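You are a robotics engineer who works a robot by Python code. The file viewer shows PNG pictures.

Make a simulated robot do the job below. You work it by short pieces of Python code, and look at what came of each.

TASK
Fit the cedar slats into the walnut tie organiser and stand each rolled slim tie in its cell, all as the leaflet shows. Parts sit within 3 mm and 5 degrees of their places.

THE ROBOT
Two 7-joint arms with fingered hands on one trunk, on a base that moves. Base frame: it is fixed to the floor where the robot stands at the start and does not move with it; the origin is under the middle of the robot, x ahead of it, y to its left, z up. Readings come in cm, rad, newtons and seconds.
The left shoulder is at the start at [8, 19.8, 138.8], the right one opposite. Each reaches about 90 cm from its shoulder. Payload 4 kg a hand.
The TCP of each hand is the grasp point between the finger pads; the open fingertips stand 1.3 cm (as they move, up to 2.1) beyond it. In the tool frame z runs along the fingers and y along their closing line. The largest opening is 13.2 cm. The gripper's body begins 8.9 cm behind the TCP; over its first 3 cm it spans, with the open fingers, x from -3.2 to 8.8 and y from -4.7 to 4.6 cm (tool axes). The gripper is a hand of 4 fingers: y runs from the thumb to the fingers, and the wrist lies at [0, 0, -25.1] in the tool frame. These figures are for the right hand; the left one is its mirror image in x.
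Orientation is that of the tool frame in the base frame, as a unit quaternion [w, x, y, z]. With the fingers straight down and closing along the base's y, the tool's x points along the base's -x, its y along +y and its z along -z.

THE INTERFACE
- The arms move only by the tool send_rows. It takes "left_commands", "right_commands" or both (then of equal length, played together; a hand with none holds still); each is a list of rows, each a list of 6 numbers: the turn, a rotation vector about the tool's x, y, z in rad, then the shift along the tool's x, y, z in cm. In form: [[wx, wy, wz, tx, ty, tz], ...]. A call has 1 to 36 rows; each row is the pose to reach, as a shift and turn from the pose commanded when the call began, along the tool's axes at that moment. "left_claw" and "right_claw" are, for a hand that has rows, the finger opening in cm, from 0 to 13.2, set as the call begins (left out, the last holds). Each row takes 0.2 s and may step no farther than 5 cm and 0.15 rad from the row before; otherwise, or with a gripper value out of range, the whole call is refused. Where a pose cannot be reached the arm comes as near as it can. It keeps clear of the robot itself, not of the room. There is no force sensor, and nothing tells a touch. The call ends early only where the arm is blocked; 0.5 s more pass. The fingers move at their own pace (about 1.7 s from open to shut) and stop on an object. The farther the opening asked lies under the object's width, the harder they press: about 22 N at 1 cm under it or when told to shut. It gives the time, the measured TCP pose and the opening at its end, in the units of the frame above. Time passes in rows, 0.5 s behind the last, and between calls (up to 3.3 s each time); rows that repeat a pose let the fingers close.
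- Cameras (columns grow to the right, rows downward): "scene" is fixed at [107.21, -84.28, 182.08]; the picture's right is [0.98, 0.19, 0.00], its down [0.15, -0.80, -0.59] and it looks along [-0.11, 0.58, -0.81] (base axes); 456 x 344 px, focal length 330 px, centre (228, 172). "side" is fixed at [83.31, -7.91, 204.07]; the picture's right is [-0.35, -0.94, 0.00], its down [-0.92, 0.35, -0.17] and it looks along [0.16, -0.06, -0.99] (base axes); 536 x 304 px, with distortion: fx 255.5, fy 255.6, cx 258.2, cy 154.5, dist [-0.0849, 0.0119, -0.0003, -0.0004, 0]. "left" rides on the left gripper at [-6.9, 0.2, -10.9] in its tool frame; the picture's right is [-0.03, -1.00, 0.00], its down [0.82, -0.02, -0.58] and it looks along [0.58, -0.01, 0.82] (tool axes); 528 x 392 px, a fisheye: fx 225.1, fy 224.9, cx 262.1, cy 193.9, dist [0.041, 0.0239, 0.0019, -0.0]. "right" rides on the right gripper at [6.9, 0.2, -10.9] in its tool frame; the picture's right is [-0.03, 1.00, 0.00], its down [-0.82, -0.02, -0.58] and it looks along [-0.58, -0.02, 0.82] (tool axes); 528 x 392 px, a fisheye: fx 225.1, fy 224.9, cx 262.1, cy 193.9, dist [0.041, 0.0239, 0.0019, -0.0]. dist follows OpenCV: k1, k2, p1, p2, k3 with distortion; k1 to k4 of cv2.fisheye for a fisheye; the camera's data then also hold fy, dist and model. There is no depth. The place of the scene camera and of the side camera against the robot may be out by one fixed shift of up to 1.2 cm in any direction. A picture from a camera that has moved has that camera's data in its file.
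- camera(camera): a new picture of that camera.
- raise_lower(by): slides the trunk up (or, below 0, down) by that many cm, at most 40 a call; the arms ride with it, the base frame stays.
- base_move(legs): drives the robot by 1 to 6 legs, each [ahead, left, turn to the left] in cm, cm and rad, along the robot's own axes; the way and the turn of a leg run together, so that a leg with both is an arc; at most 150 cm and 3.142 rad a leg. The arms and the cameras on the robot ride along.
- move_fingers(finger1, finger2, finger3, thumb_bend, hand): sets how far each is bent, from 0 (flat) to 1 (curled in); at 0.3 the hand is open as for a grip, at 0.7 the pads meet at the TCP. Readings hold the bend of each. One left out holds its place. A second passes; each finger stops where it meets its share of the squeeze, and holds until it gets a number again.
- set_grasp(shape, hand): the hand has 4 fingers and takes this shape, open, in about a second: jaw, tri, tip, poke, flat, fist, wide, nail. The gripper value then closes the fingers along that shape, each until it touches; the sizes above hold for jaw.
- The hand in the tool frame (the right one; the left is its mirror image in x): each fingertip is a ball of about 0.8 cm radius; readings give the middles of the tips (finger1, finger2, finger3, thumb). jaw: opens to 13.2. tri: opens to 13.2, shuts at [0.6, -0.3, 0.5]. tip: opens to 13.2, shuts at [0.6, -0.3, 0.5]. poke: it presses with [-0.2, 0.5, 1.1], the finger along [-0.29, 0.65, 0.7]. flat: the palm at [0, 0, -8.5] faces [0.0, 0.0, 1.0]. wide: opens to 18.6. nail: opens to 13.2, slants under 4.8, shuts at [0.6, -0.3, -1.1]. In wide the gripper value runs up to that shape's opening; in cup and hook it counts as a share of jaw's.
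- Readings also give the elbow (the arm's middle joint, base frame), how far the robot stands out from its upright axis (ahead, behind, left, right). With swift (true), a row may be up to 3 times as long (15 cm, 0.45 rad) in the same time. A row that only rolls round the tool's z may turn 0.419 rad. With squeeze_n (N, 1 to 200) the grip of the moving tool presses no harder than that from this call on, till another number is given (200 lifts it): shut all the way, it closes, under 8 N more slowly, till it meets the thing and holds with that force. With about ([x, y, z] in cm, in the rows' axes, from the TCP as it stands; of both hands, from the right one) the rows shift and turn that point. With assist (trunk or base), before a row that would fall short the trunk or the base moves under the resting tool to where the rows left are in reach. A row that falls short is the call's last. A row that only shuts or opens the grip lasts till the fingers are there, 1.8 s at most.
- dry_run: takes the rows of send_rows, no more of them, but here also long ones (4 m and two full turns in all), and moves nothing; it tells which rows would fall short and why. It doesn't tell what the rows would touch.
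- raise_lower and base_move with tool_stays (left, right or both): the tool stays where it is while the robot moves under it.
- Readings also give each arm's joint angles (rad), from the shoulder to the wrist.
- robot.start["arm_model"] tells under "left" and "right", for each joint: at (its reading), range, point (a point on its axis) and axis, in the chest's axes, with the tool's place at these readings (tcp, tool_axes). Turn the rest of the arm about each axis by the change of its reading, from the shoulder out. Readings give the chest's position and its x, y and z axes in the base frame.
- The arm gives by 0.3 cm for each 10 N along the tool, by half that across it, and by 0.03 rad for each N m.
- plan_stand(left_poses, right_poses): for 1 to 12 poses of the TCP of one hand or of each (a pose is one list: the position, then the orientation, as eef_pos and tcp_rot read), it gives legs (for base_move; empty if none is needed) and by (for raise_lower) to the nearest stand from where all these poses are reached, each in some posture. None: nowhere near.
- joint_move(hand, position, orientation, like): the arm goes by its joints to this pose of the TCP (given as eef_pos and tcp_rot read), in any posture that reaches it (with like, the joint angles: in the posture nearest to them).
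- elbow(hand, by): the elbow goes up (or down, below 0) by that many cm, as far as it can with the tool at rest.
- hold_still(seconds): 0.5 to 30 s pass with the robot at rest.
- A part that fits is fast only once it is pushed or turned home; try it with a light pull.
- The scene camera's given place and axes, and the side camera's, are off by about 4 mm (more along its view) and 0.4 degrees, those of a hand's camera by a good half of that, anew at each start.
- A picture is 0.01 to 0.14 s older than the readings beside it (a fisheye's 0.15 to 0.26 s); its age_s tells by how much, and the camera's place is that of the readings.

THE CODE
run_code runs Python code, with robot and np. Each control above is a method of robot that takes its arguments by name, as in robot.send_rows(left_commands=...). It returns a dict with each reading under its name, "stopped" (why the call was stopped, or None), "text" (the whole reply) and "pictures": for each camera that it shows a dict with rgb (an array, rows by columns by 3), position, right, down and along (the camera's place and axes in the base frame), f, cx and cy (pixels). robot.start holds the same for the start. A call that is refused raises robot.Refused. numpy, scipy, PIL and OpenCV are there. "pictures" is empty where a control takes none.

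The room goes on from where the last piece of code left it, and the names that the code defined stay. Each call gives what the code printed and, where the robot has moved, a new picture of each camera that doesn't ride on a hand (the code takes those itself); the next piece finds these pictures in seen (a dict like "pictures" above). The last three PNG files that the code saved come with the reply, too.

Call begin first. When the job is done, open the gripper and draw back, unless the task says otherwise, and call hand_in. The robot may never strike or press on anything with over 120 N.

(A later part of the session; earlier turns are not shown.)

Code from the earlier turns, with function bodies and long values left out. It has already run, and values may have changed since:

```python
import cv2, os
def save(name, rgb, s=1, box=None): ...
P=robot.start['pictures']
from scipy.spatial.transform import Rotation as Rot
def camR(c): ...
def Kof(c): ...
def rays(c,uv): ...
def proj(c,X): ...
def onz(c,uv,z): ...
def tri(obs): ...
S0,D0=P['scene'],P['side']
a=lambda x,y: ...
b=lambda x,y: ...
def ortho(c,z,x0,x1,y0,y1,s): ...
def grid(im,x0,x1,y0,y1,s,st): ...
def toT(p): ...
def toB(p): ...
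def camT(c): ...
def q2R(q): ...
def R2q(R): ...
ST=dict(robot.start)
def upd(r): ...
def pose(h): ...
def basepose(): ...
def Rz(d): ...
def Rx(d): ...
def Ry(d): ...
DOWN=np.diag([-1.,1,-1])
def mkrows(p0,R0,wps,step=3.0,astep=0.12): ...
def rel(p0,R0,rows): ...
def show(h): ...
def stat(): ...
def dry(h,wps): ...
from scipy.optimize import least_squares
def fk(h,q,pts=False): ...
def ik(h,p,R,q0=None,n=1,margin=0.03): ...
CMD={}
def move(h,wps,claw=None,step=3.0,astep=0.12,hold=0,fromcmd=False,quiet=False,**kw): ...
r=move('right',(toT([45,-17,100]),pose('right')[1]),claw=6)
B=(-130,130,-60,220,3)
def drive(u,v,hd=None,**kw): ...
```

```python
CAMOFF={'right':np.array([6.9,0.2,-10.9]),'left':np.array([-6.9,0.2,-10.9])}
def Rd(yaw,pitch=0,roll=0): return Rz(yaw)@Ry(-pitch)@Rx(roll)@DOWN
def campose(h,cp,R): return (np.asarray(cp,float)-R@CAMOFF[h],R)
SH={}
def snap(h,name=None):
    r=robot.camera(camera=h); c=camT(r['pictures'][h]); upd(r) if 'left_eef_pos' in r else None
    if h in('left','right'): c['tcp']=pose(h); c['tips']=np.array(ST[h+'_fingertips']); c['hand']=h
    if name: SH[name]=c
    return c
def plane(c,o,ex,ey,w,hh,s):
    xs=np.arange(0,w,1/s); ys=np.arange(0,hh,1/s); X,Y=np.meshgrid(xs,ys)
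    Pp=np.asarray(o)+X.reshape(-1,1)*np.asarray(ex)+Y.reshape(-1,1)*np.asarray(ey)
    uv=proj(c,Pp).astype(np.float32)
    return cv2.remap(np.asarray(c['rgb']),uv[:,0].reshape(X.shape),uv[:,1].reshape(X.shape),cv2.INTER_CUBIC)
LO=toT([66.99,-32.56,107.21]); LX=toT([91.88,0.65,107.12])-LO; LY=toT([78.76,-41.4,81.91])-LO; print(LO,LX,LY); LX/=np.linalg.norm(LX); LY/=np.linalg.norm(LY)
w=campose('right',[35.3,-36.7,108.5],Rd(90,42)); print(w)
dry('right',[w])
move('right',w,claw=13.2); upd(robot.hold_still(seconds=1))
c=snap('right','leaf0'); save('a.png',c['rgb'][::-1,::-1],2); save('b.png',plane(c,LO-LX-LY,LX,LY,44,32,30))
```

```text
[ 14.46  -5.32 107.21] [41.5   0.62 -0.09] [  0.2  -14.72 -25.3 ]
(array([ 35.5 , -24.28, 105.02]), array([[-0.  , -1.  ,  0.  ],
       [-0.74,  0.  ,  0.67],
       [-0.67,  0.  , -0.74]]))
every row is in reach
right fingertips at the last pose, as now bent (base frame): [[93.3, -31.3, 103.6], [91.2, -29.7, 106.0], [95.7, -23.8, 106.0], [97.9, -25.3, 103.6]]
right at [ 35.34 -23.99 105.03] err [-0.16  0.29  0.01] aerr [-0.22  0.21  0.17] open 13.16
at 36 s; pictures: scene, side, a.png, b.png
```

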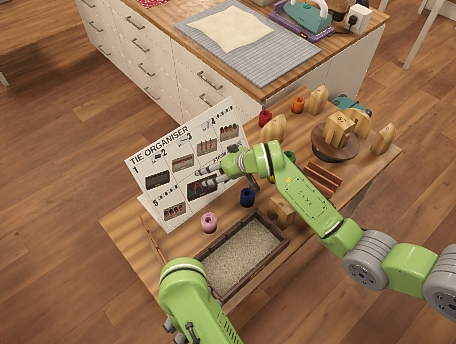

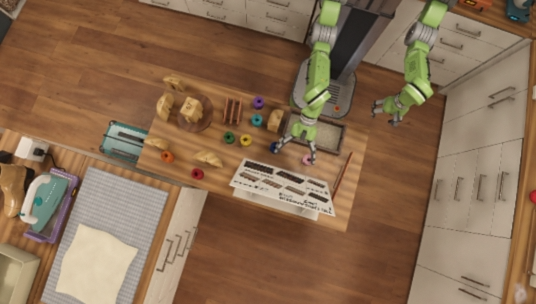

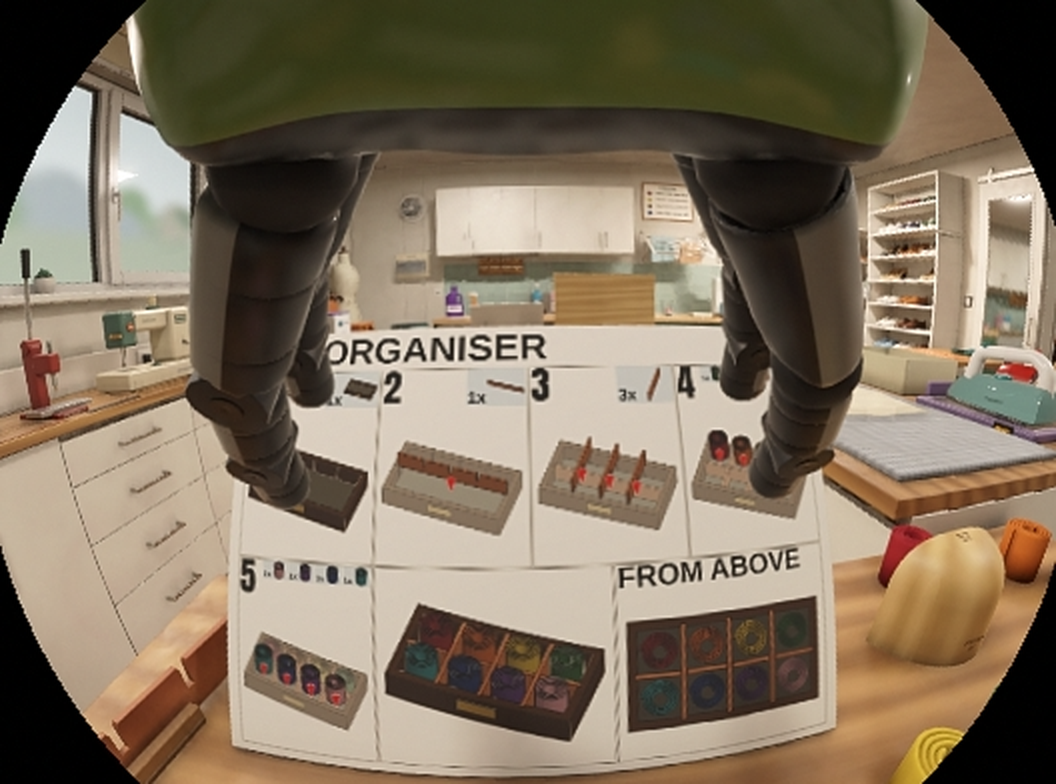

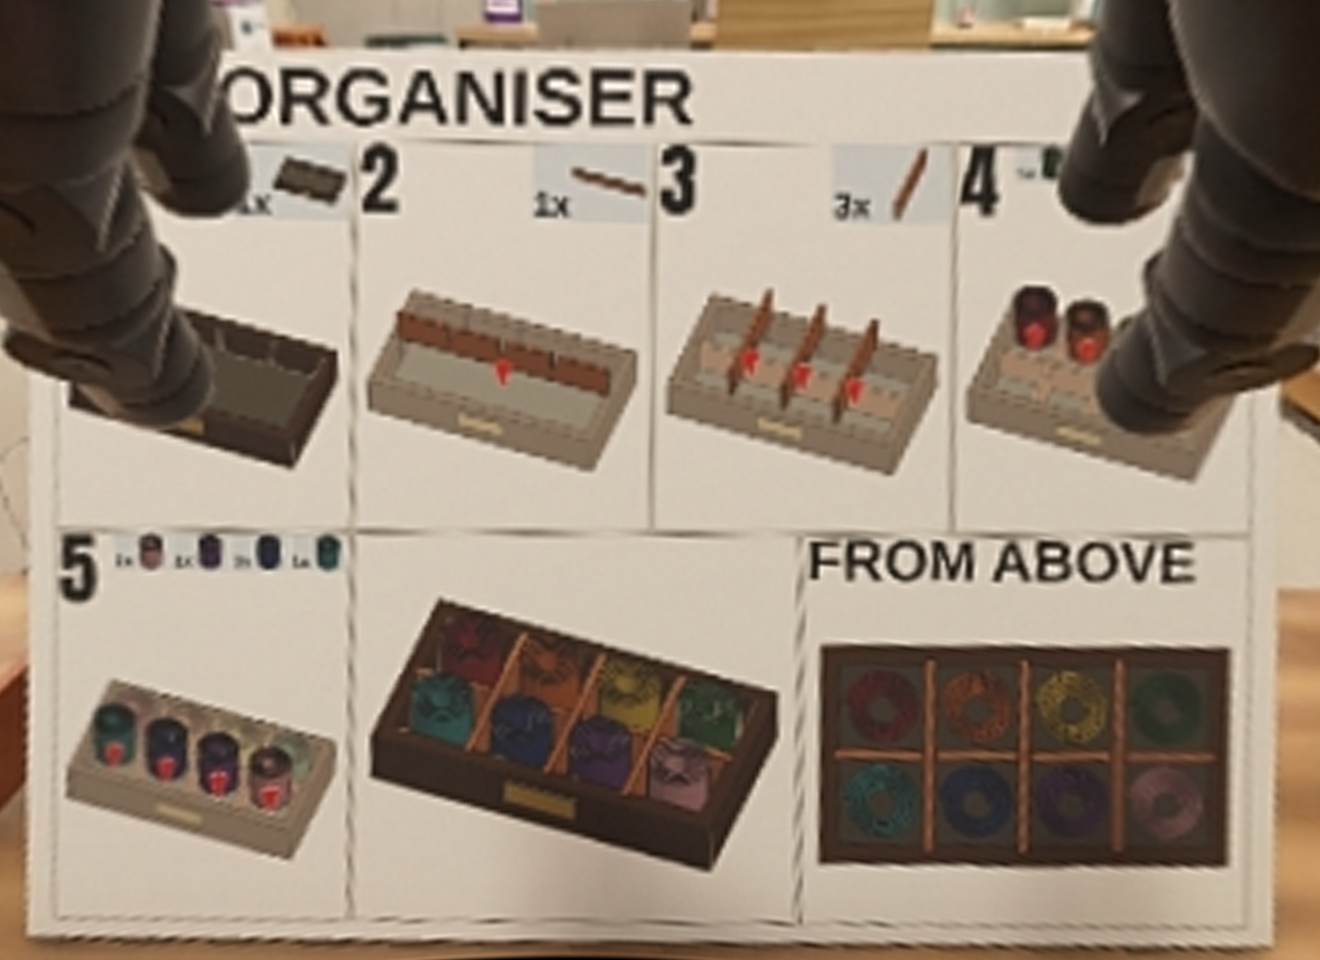

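```python
N=np.cross(LY,LX); print(N)
ims=[]
for nm,(a_,b_) in dict(l1=(20,9),l2=(35,9),l3=(33,21)).items():
    tgt=LO+LX*a_+LY*b_
    w=campose('right',tgt+N*19,Rd(90,45)); 
    print(nm,w[0],'gap',(w[0]-LO)@N)
    move('right',w); upd(robot.hold_still(seconds=.5))
    c=snap('right',nm); ims.append(plane(c,LO+LX*(a_-11)+LY*(b_-7),LX,LY,22,14,55))
for n,i in zip('abc',ims): save(n+'.png',i)
```

```text
[ 0.01 -0.86  0.5 ]
l1 [ 34.98 -13.38 106.11] gap 6.702641868970513
right at [ 35.03 -13.36 106.14] err [0.05 0.02 0.03] aerr [ 0.09 -0.27 -0.3 ] open 13.16
l2 [ 49.98 -13.16 106.08] gap 6.702641868970515
right at [ 42.58 -13.46 106.4 ] err [-7.4  -0.3   0.32] aerr [ 0.06 -0.17 -0.26] open 13.16
l3 [ 48.07 -19.22  95.71] gap 6.702641868970512
right at [ 42.97 -14.01 105.31] err [-5.1   5.21  9.6 ] aerr [ 0.11 -0.2  -0.2 ] open 13.16
at 41 s; pictures: scene, side, a.png, b.png, c.png
```

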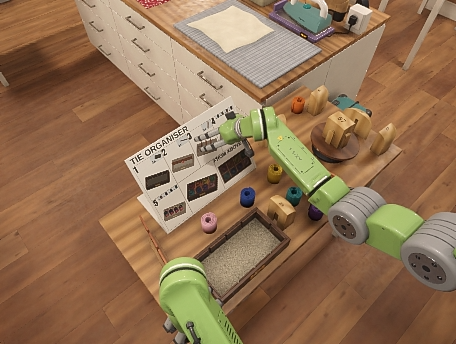

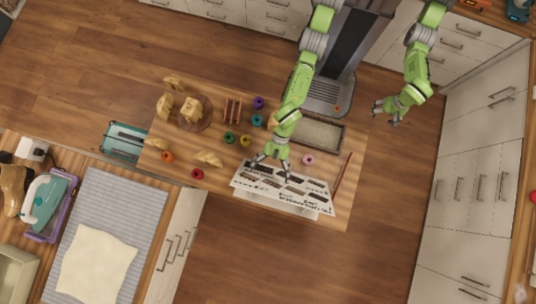

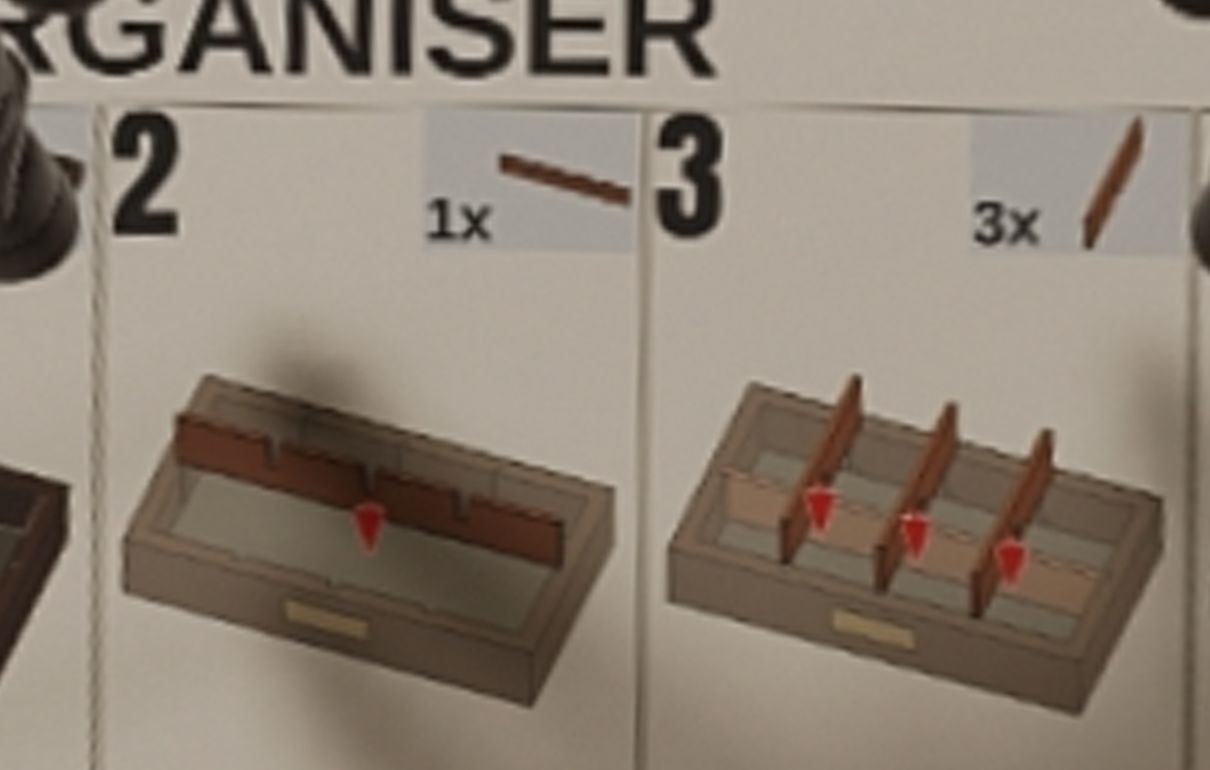

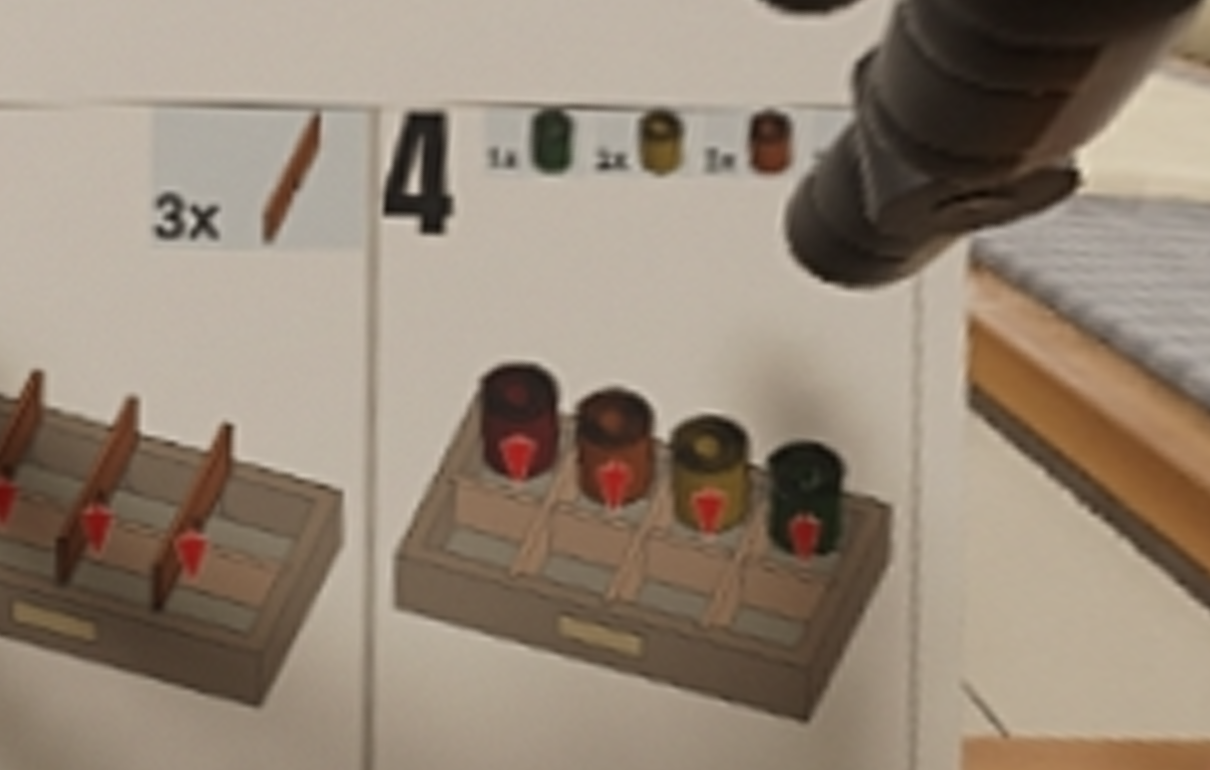

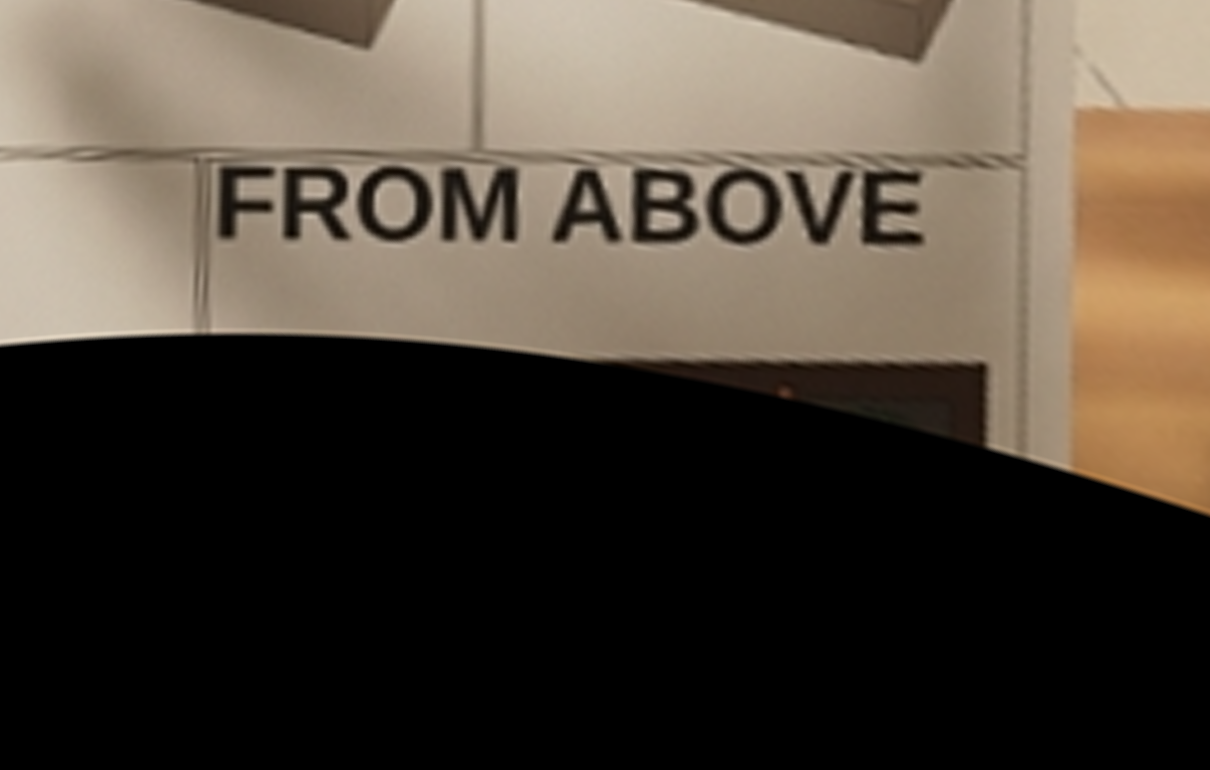

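```python
stat()
def mv(h,wps,**kw):
    r=move(h,wps,**kw)
    if isinstance(wps,tuple): wps=[wps]
    if np.linalg.norm(pose(h)[0]-wps[-1][0])>0.8: print(r['text'][:600]); raise RuntimeError('short')
    return r
w=campose('right',[24,-46,108],Rd(90,-10)); print(w[0])
dry('right',[(np.array([35,-28,105]),Rd(90,30)),w])
```

```text
left p [  3.57 -52.17 101.91] ypr [90.61  0.    0.  ] open 6.04 q [-0.1  -0.43  1.23  1.21  2.    2.69 -2.61] t 40.9
right p [ 42.93 -14.   105.29] ypr [ 90.05 -45.07  -0.31] open 13.16 q [0.07 0.72 0.1  0.96 2.86 1.16 1.2 ] t 40.9
base [ 20.25 -97.15] 90.82 out [85.5, 27.5, 27.5, 32.1] chest z 141.77
[ 24.2  -41.1   96.07]
every row is in reach
right fingertips at the last pose, as now bent (base frame): [[98.2, -53.8, 95.8], [95.4, -51.6, 95.1], [104.5, -40.0, 95.2], [107.3, -42.1, 95.9]]
at 41 s; pictures: scene, side
```

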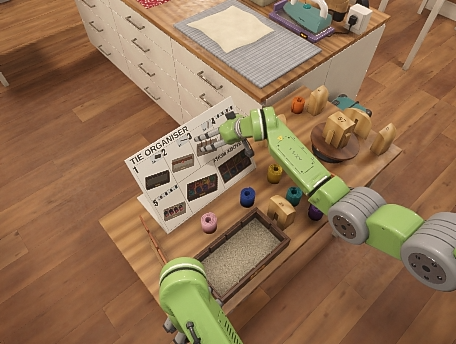

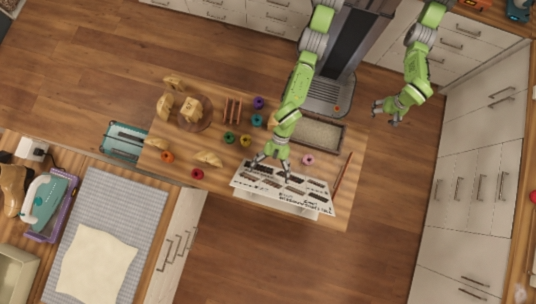

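```python
mv('left',(np.array([-6,-52,102]),Rd(90)))
mv('right',[(np.array([35,-28,105]),Rd(90,30)),w]); upd(robot.hold_still(seconds=.5)); show('right')
c=snap('right','box0'); save('a.png',c['rgb'][::-1,::-1],2)
B=(4,42,-54,-30,32); save('b.png',grid(ortho(c,86,*B),*B,2))
```

```text
left at [ -6.   -52.14 102.05] err [ 0.   -0.14  0.05] aerr [-0.15  0.07 -0.  ] open 6.04
right at [ 24.07 -41.2   96.03] err [-0.13 -0.1  -0.04] aerr [-0.23 -0.24 -0.24] open 13.16
right p [ 24.08 -41.17  96.05] ypr [89.62 10.26 -0.15] open 13.16 q [-0.28  0.54  0.26  0.96  2.21  2.5   0.91] t 46.5
at 47 s; pictures: scene, side, a.png, b.png
```

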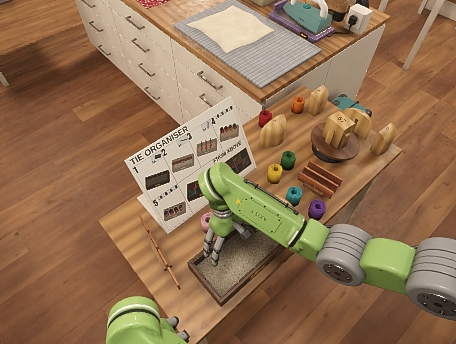

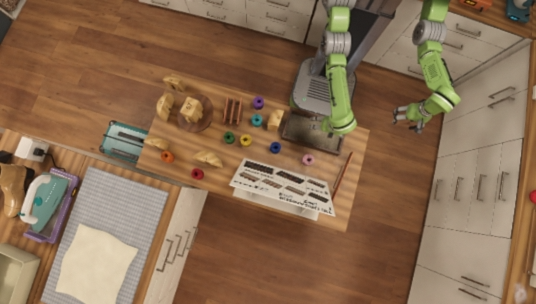

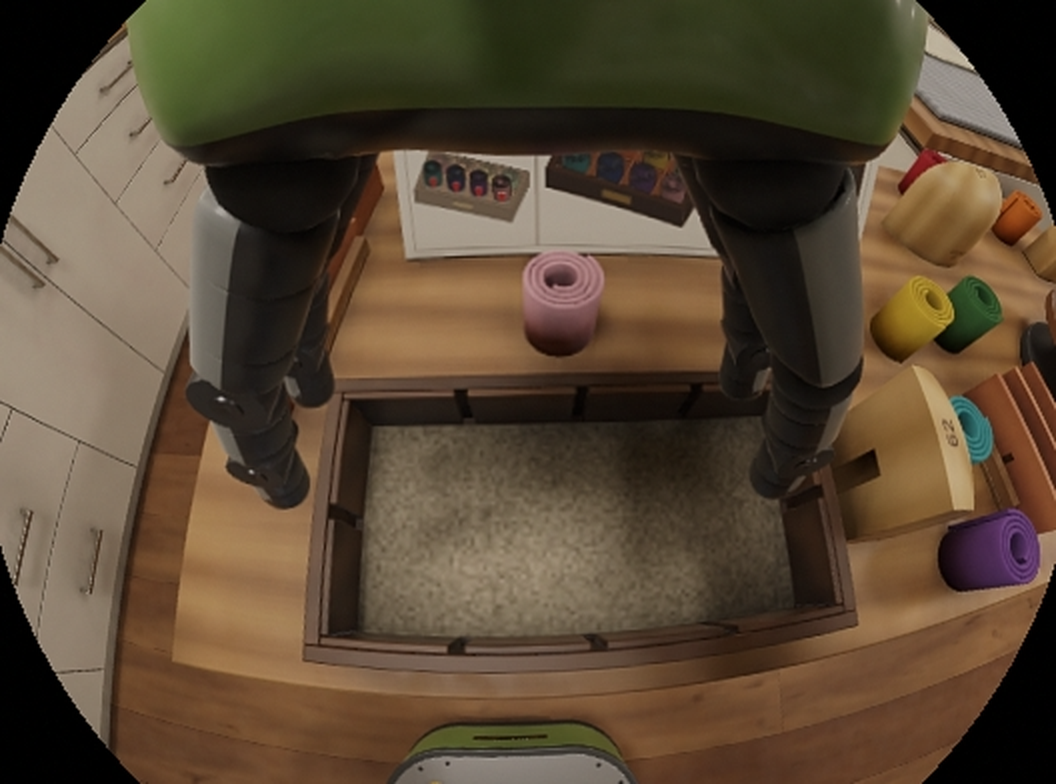

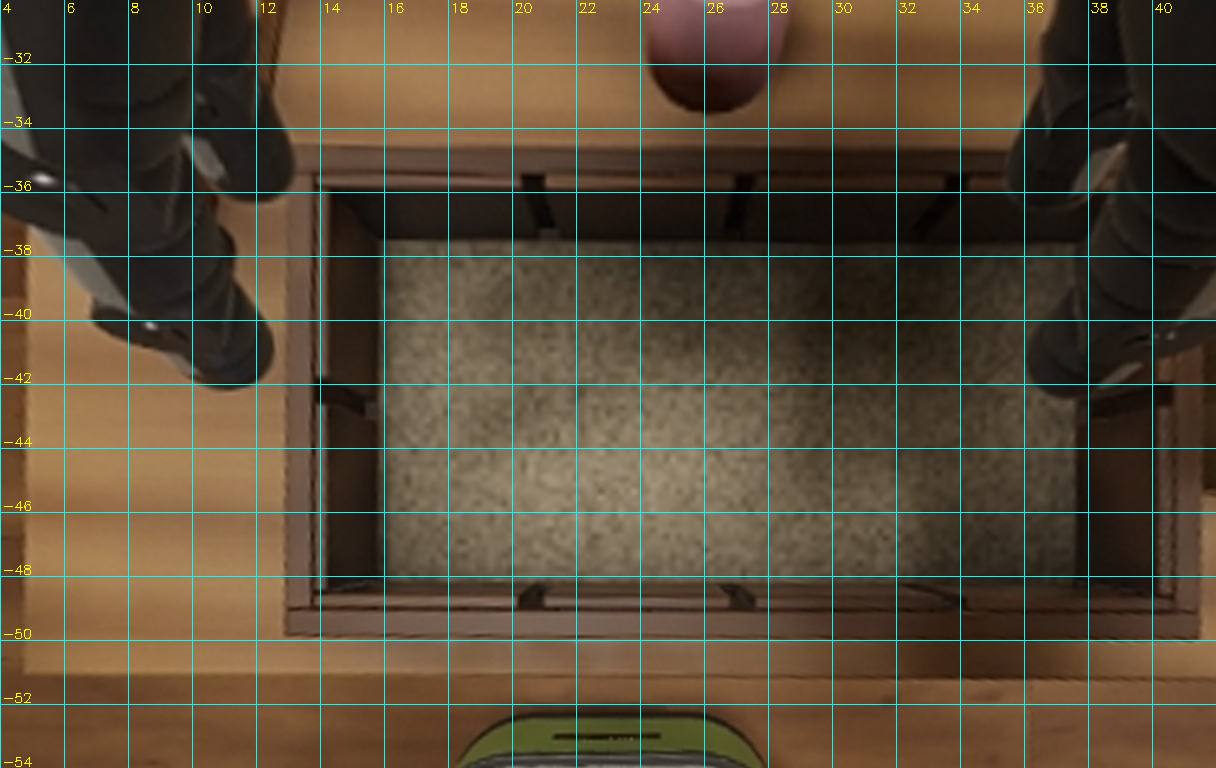

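```python
views=[('b1',[27,-41,93],Rd(90,-10)),('b2',[21,-40,94],Rd(60,-5,8)),('b3',[24,-42,94],Rd(20,-5)),('b4',[22,-42,92],Rd(0,0)),('b5',[28,-38,97],Rd(45,-12,-8)),
('b6',[30,-42,95],Rd(120,-8,5)),('b7',[29,-42,96],Rd(160,-8)),('b8',[27,-42,94],Rd(180,0)),('b9',[25,-45,95],Rd(135,8,-8)),('b10',[27,-47,93],Rd(90,8))]
for nm,p,R in views:
    move('right',(np.array(p,float),R),hold=2); c=snap('right',nm)
ims=[SH[v[0]]['rgb'][::-1,::-1] for v in views]
save('a.png',np.vstack([np.hstack(ims[i:i+3]) for i in(0,3,6)]))
```

```text
right at [ 27.07 -41.02  92.9 ] err [ 0.07 -0.02 -0.1 ] aerr [ 0.1  -0.11  0.  ] open 13.16
right at [ 20.88 -40.    94.26] err [-0.12 -0.    0.26] aerr [0.17 0.22 0.37] open 13.16
right at [ 24.12 -41.79  93.87] err [ 0.12  0.21 -0.13] aerr [ 0.31 -0.   -0.32] open 13.16
right at [ 22.04 -42.25  92.14] err [ 0.04 -0.25  0.14] aerr [-0.41 -0.05  0.16] open 13.16
right at [ 27.89 -37.9   96.94] err [-0.11  0.1  -0.06] aerr [0.03 0.16 0.17] open 13.16
right at [ 30.03 -42.19  94.93] err [ 0.03 -0.19 -0.07] aerr [-0.1   0.06 -0.01] open 13.16
right at [ 29.03 -41.83  96.  ] err [ 0.03  0.17 -0.  ] aerr [ 0.15 -0.53 -0.28] open 13.16
right at [ 26.87 -42.07  93.89] err [-0.13 -0.07 -0.11] aerr [0.25 0.26 0.06] open 13.16
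right at [ 25.31 -44.96  95.38] err [0.31 0.04 0.38] aerr [0.01 0.   0.06] open 13.16
right at [ 26.74 -47.    92.76] err [-0.26 -0.   -0.24] aerr [-0.13  0.04 -0.22] open 13.16
at 64 s; pictures: scene, side, a.png
```

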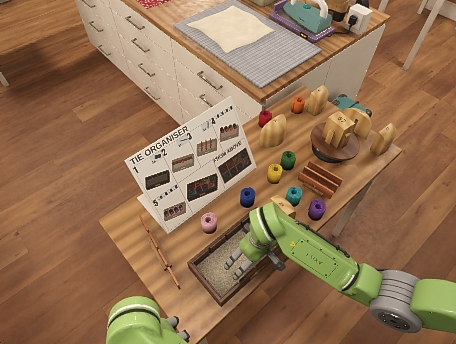

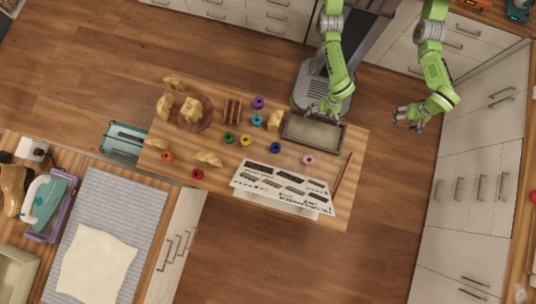

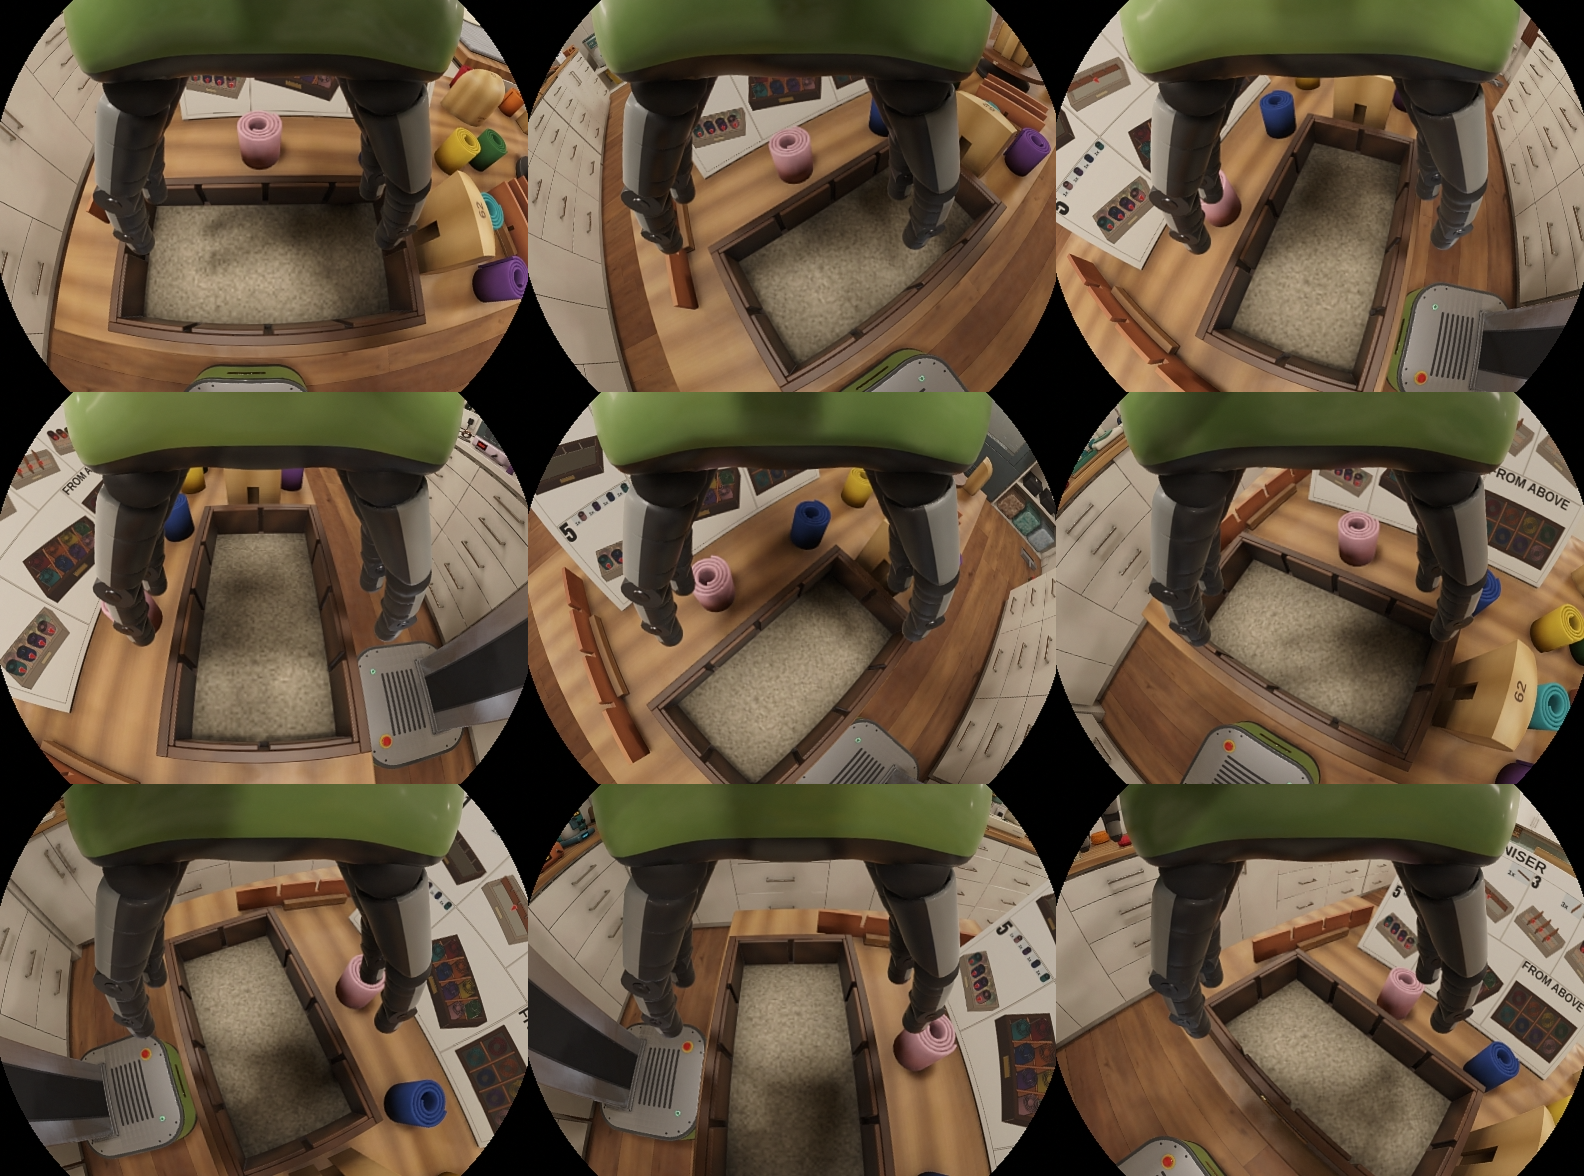

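```python
# hand mask (open jaw) from a bright view
def handmask():
    m=np.zeros((392,528),np.uint8); cv2.circle(m,(262,194),258,255,-1)
    m2=np.zeros((392,528),np.uint8)
    for poly in ([(55,0),(470,0),(470,70),(440,90),(440,210),(400,260),(368,255),(355,200),(330,85),(195,85),(172,200),(162,262),(125,262),(88,210),(90,90),(55,70)],):
        cv2.fillPoly(m2,[np.array(poly)],255)
    return (m>0)&~(m2[::-1,::-1]>0)
HM=handmask()
def planeimg(c,o,ex,ey,w,hh,s,mask=HM):
    g=cv2.cvtColor(np.asarray(c['rgb']),cv2.COLOR_RGB2GRAY).astype(np.float32)
    d=dict(c); d['rgb']=g; im=plane(d,o,ex,ey,w,hh,s)
    d['rgb']=mask.astype(np.float32); mk=plane(d,o,ex,ey,w,hh,s)>0.99
    b=cv2.GaussianBlur(im,(0,0),s*0.6); return (im-b)/(b+10),mk
def subpix(r):
    _,mx,_,(x,y)=cv2.minMaxLoc(r)
    if x<1 or y<1 or x>=r.shape[1]-1 or y>=r.shape[0]-1: return None
    dx=(r[y,x-1]-r[y,x+1])/(2*(r[y,x-1]-2*mx+r[y,x+1])); dy=(r[y-1,x]-r[y+1,x])/(2*(r[y-1,x]-2*mx+r[y+1,x]))
    return x+dx,y+dy,mx
def tracks(cams,o,ex,ey,w,hh,s=15,ps=18,sr=14,st=24,thr=0.6,ref=0,corner=False):
    I=[planeimg(c,o,ex,ey,w,hh,s) for c in cams]; T=[]
    H,W=I[0][0].shape
    for y in range(ps+sr,H-ps-sr,st):
        for x in range(ps+sr,W-ps-sr,st):
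            ok=[i for i in range(len(cams)) if I[i][1][y-ps-4:y+ps+5,x-ps-4:x+ps+5].all()]
            if len(ok)<2: continue
            X=np.asarray(o)+x/s*np.asarray(ex)+y/s*np.asarray(ey); n=np.cross(ex,ey)
            r0=max(ok,key=lambda i:abs((X-cams[i]['position'])@n)/np.linalg.norm(X-cams[i]['position'])**2)
            t=I[r0][0][y-ps:y+ps+1,x-ps:x+ps+1]
            if corner:
                gy,gx=np.gradient(cv2.GaussianBlur(t,(0,0),1.5)); ev=np.linalg.eigvalsh([[np.mean(gx*gx),np.mean(gx*gy)],[np.mean(gx*gy),np.mean(gy*gy)]])
                if ev[0]<1e-4 or ev[0]<0.25*ev[1]: continue
            ob=[(r0,proj(cams[r0],X)[0])]
            for i in ok:
                if i==r0: continue
                q=subpix(cv2.matchTemplate(I[i][0][y-ps-sr:y+ps+sr+1,x-ps-sr:x+ps+sr+1],t,cv2.TM_CCOEFF_NORMED))
                if q and q[2]>thr:
                    ob.append((i,proj(cams[i],X+(q[0]-sr)/s*np.asarray(ex)+(q[1]-sr)/s*np.asarray(ey))[0]))
            if len(ob)>=3: T.append((X,ob))
    return T
names=['box0']+[v[0] for v in views]; cams=[SH[n] for n in names]
EX=np.array([1.,0,0]); EY=np.array([0,-1.,0])
T1=tracks(cams,[13.5,-35.5,82],EX,EY,27,14); print(len(T1),np.mean([len(t[1]) for t in T1]))
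for X,ob in T1[::6]: 
    Y,e=tri([(cams[i],uv) for i,uv in ob]); print(Y,len(ob),np.round(np.mean(e),3))
c=cams[0]; p,R=c['tcp']; print(R.T@(c['position']-p),R.T@camR(c))
```

```text
105 9.504761904761905
[ 15.61 -37.67  82.03] 9 0.168
[ 25.29 -37.19  81.16] 11 0.109
[ 35.   -37.38  81.11] 8 0.115
[ 20.62 -39.12  81.18] 11 0.102
[ 30.05 -39.05  81.12] 10 0.104
[ 15.63 -40.72  81.28] 5 0.092
[ 25.3  -40.55  81.18] 11 0.101
[ 35.02 -40.69  81.1 ] 10 0.106
[ 20.62 -42.43  81.19] 11 0.097
[ 30.04 -42.36  81.14] 10 0.097
[ 15.7  -43.9   81.92] 7 0.214
[ 25.3  -43.89  81.19] 11 0.097
[ 35.01 -44.    81.12] 10 0.098
[ 20.62 -45.74  81.23] 10 0.094
[ 30.28 -45.56  81.16] 10 0.092
[ 15.6  -47.38  81.27] 7 0.116
[ 25.29 -47.19  81.25] 9 0.104
[ 34.97 -47.28  81.23] 8 0.103
[  7.06   0.06 -10.87] [[-0.03 -0.82 -0.58]
 [ 1.   -0.02 -0.02]
 [-0.   -0.58  0.82]]
at 64 s; pictures: none, as the robot has not moved
```

```python
for c in cams:
    p,R=c['tcp']; print(R.T@(c['position']-p),np.degrees(Rot.from_matrix((R.T@camR(c))@(cams[0]['tcp'][1].T@camR(cams[0])).T).as_rotvec()))
r=robot.camera(camera='right'); print(r.keys(), r['text'])
T1=tracks(cams,[14.3,-36,81.17],EX,EY,26,13,st=20); T1=[t for t in T1 if 16<t[0][0]<38.5 and -47.3<t[0][1]<-37.5]
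T2=tracks([SH[n] for n in names+['leaf0','l1']],LO,LX,LY,41.5,29.3,s=12,ps=14,sr=14,st=14,thr=0.75,corner=True); print(len(T1),len(T2))
cams=[SH[n] for n in names+['leaf0','l1']]
def corr(c,x,dp=None):
    d=dict(c); R=camR(c); pos=c['position']+R@x[3:6]; R2=R@Rot.from_rotvec(x[:3]).as_matrix()
    if dp is not None: pos=pos+dp[3:]; R2=Rot.from_rotvec(dp[:3]).as_matrix()@R2
    d['position']=pos; d['right'],d['down'],d['along']=R2.T; return d
def BA(cams,TT,sp=0.04,sa=0.0015,x0=None):
    n=len(cams); ci=np.array([i for _,ob in TT for i,_ in ob]); pi=np.array([k for k,(_,ob) in enumerate(TT) for _ in ob]); uv=np.array([u for _,ob in TT for _,u in ob])
    c0=dict(cams[0]); c0['right'],c0['down'],c0['along']=np.eye(3); dl=rays(c0,uv)
    w=np.ones(len(ci))
    def geo(x):
        cs=[corr(c,x[:6],x[6+6*i:12+6*i]) for i,c in enumerate(cams)]
        Rs=np.array([camR(c) for c in cs]); ps=np.array([c['position'] for c in cs])
        d=np.einsum('nij,nj->ni',Rs[ci],dl); M=(np.eye(3)-d[:,:,None]*d[:,None,:]); Mw=M*(w**2)[:,None,None]
        A=np.zeros((len(TT),3,3)); b=np.zeros((len(TT),3)); np.add.at(A,pi,Mw); np.add.at(b,pi,np.einsum('nij,nj->ni',Mw,ps[ci]))
        X=np.linalg.solve(A+1e-9*np.eye(3),b[...,None])[...,0]; v=X[pi]-ps[ci]
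        return X,np.einsum('nij,nj->ni',M,v)/np.linalg.norm(v,axis=1)[:,None]*225
    def f(x):
        X,e=geo(x); d=x[6:].reshape(-1,6)
        return np.r_[(e*w[:,None]).ravel()/0.4,x[:3]/0.006,x[3:6]/0.3,(d[:,:3]/sa).ravel(),(d[:,3:]/sp).ravel()]
    x=np.zeros(6+6*n)
    for it in range(4):
        s=least_squares(f,x,max_nfev=6); x=s.x; X,e=geo(x); en=np.linalg.norm(e,axis=1); w=1/(1+(en/0.6)**2)
    print('median px',np.median(en),'mount rot deg',np.degrees(x[:3]),'shift',x[3:6]); print('sd',np.sqrt(np.diag(np.linalg.inv(s.jac.T@s.jac))[:6])*[57,57,57,1,1,1])
    d=x[6:].reshape(-1,6); print(np.c_[np.degrees(d[:,:3]),d[:,3:]])
    return x,X
xR,Xs=BA(cams,T1+T2)
Xf=Xs[:len(T1)]; A=np.c_[np.ones(len(Xf)),Xf[:,0]-27,Xf[:,1]+42]; co=np.linalg.lstsq(A,Xf[:,2],rcond=None)[0]; print('floor',co[0],np.degrees(co[1:]),np.std(A@co-Xf[:,2]))
```

```text
[  7.06   0.06 -10.87] [-0.  0.  0.]
[  7.03   0.25 -10.88] [ 0.01  0.02 -0.25]
[  6.88   0.07 -10.9 ] [ 0.09 -0.01  0.1 ]
[  7.07   0.03 -11.01] [ 0.08  0.09 -0.07]
[  7.08   0.05 -10.85] [-0.11 -0.02 -0.02]
[  6.96   0.11 -10.86] [ 0.01  0.19 -0.08]
[  6.95   0.17 -11.  ] [ 0.11  0.01 -0.09]
[  6.8    0.32 -10.82] [-0.01 -0.03 -0.13]
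[  6.83   0.28 -11.07] [-0.05 -0.05 -0.11]
[  6.92   0.33 -10.9 ] [-0.01  0.03  0.04]
[  7.05   0.15 -10.91] [0.09 0.07 0.02]
dict_keys(['stopped', 'text', 'taken', 'pictures']) taken
119 171
median px 0.054621847526590925 mount rot deg [-0.04  0.13 -0.25] shift [-0.06  0.01 -0.1 ]
sd [0.05 0.05 0.06 0.02 0.04 0.05]
[[ 0.02  0.08  0.07 -0.04  0.01 -0.01]
 [ 0.09 -0.07 -0.05  0.05  0.04  0.07]
 [-0.08  0.13  0.09 -0.07 -0.07 -0.02]
 [-0.15 -0.06 -0.04  0.08 -0.09 -0.06]
 [-0.03  0.02 -0.03  0.01  0.04 -0.04]
 [-0.06  0.01 -0.24 -0.02  0.   -0.  ]
 [ 0.04  0.08 -0.   -0.05  0.03 -0.04]
 [ 0.1   0.07 -0.14  0.02 -0.04  0.17]
 [-0.03 -0.14 -0.02  0.06  0.04 -0.05]
 [-0.02  0.06  0.19 -0.04  0.01 -0.04]
 [ 0.13 -0.02  0.24 -0.01  0.05  0.02]
 [-0.16  0.02 -0.04 -0.01 -0.03 -0.06]
 [ 0.07 -0.03 -0.    0.02  0.01  0.06]]
floor 81.23615775478342 [ 0.07 -0.2 ] 0.004166980882014231
at 64 s; pictures: none, as the robot has not moved
```

```python
MOUNT={'right':xR[:6].copy(),'left':np.zeros(6)}
ZF=81.24; PC=np.array([27,-42,ZF])
nrm=np.array([-co[1],-co[2],1]); nrm/=np.linalg.norm(nrm); Rl=Rot.from_rotvec(np.cross(nrm,[0,0,1])).as_matrix()
def xform(c,R,t):
    d=dict(c); d['position']=R@c['position']+t
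    for k in('right','down','along'): d[k]=R@c[k]
    return d
CC={n:xform(corr(SH[n],xR[:6],xR[6+6*i:12+6*i]),Rl,PC-Rl@PC) for i,n in enumerate(names+['leaf0','l1'])}
FO=np.array([13,-34.5,ZF]); FS=15
acc=0;ws=0
for n in names:
    im,mk=planeimg(CC[n],FO,EX,EY,28,16,FS); mk=cv2.erode(mk.astype(np.uint8),np.ones((15,15)))>0
    Y,X=np.mgrid[:im.shape[0],:im.shape[1]]; Pw=FO+X[...,None]/FS*EX+Y[...,None]/FS*EY; v=CC[n]['position']-Pw
    top=Pw+v*((85.6-ZF)/v[...,2:3]); vis=(top[...,0]>14.8)&(top[...,0]<39.7)&(top[...,1]<-36.3)&(top[...,1]>-48.3)
    w=mk*vis/np.linalg.norm(v,axis=2)**4; acc=acc+im*w; ws=ws+w
FELT=(acc/np.maximum(ws,1e-12)).astype(np.float32)
save('a.png',np.clip(128+FELT*600,0,255),2)
def gam(im,g=0.6): return (255*(np.clip(im,0,255)/255.)**g).astype(np.uint8)
# rim height by photo consistency
for z in np.arange(84.9,86.3,0.1):
    I=[planeimg(CC[n],[12,-34,z],EX,EY,30,17,15) for n in names]; A=np.array([i[0] for i in I]); M=np.array([i[1] for i in I])
    mu=(A*M).sum(0)/np.maximum(M.sum(0),1); var=(((A-mu)**2)*M).sum(0)/np.maximum(M.sum(0),1)
    Y,X=np.mgrid[:mu.shape[0],:mu.shape[1]]; u=12+X/15; v=-34-Y/15
    ring=(u>13)&(u<41.3)&(v<-34.9)&(v>-49.7)&~((u>14)&(u<40.3)&(v<-35.9)&(v>-48.7))
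    print(round(z,1),round(var[ring].mean()*1e3,3),end='; ')
B=(11,43,-52,-33,40); save('b.png',grid(gam(ortho(CC['b1'],85.6,*B)),*B,2))
```

```text
84.9 38.686; 85.0 37.311; 85.1 34.712; 85.2 30.286; 85.3 24.106; 85.4 17.769; 85.5 13.506; 85.6 13.06; 85.7 16.389; 85.8 21.161; 85.9 25.112; 86.0 27.6; 86.1 29.119; 86.2 30.21;
at 64 s; pictures: a.png, b.png
```

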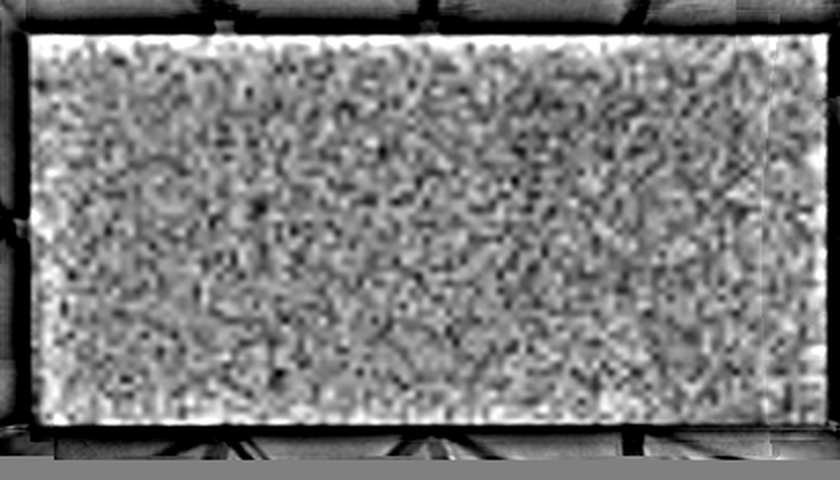

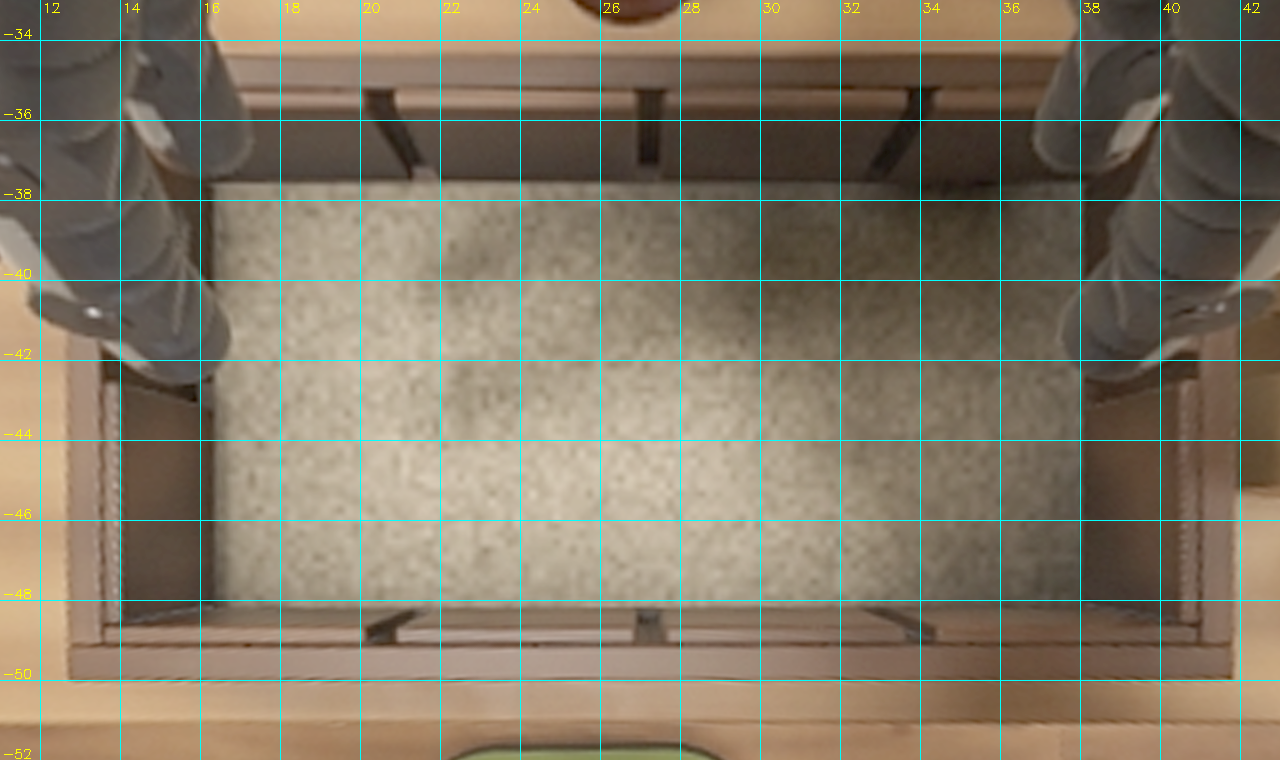

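```python
ZR=85.55
def zoom(c,z,u,v,r=1.6,s=90,g=0.55,st=0.5):
    B=(u-r,u+r,v-r,v+r,s); im=gam(ortho(c,z,*B),g).copy()
    for x in np.arange(np.ceil(B[0]/st)*st,B[1],st):
        k=int(round((x-B[0])*s)); cv2.line(im,(k,0),(k,8),(0,255,255),1); cv2.putText(im,'%g'%round(x,2),(k-12,20),0,.33,(255,255,0),1)
        for y in np.arange(np.ceil(B[2]/st)*st,B[3],st): cv2.circle(im,(k,int(round((B[3]-y)*s))),1,(0,255,255),-1)
    for y in np.arange(np.ceil(B[2]/st)*st,B[3],st):
        k=int(round((B[3]-y)*s)); cv2.putText(im,'%g'%round(y,2),(0,k+3),0,.33,(255,255,0),1)
    n=int(2*r*s); return im[:n,:n]
save('a.png',np.vstack([np.hstack([zoom(CC['b1'],ZR,u,v) for u in(20.5,27.25,34)]+[zoom(CC['b4'],ZR,14,-42)]+[zoom(CC['b8'],ZR,14,-42)]) for v in(-35.5,-48.8)][:1]+
 [np.hstack([zoom(CC['b1'],ZR,u,-48.8) for u in(20.5,27.25,34)]+[zoom(CC['b4'],ZR,40.6,-42)]+[zoom(CC['b7'],ZR,40.6,-42)])]+
 [np.hstack([zoom(CC['b10'],ZR,u,-35.5) for u in(20.5,27.25,34)]+[zoom(CC['b4'],ZR,20.5,-35.5)]+[zoom(CC['b8'],ZR,34,-48.8)])]))
```

```text
at 64 s; pictures: a.png
```

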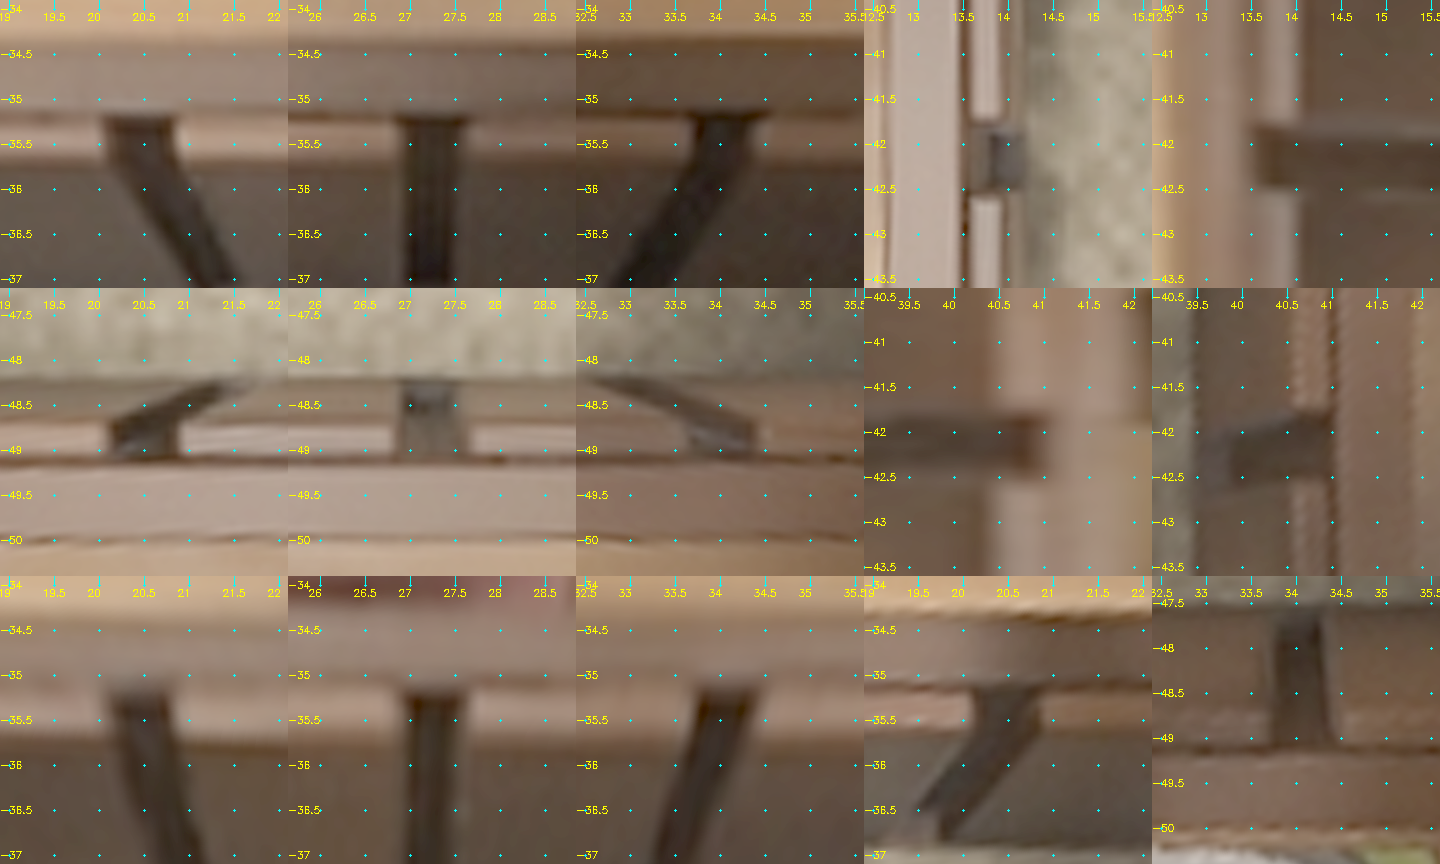

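```python
def snapc(h,name=None,settle=True):
    if settle: upd(robot.hold_still(seconds=.5))
    c=corr(snap(h),MOUNT[h])
    if name: SH[name]=c
    return c
mv('right',(np.array([27,-50,98]),Rd(90)))
drive(6,-85,90); stat()
dry('right',[(np.array([7.5,-30,95]),Rd(90,-10)),(np.array([7.5,-23.5,92]),Rd(90,0)),(np.array([7.5,-23.5,84]),Rd(90,0)),(np.array([7.5,-23.5,94]),Rd(90,0)),(np.array([27,-42,94]),Rd(0,0)),(np.array([27,-42,85]),Rd(0,0))])
```

```text
right at [ 27.18 -49.8   97.92] err [ 0.18  0.2  -0.08] aerr [ 0.04 -0.11 -0.  ] open 13.16
base [  6.39 -84.85] 89.68 t 67.5
left p [-19.3  -39.85 102.06] ypr [89.27  0.    0.  ] open 6.04 q [ 0.16 -0.52  1.42  1.    2.19  2.46 -2.69] t 67.5
right p [ 13.78 -38.1   97.88] ypr [89.16 -0.11  0.04] open 13.16 q [-0.31 -0.11  0.74  1.34  2.09  2.59  0.83] t 67.5
base [  6.39 -84.85] 89.68 out [54.3, 27.5, 32.6, 28.4] chest z 142.7
right hand would fall short: row 3 (row 3: the arm is stretched; short by 2.0 cm and 0.0 rad; another posture of the arm reaches the last pose; with assist the robot looks for a place from which the rows are in reach)
right fingertips at the last pose, as now bent (base frame): [[96.7, -41.8, 84.4], [98.9, -39.0, 84.4], [110.6, -48.0, 84.4], [108.4, -50.8, 84.5]]
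at 68 s; pictures: scene, side
```

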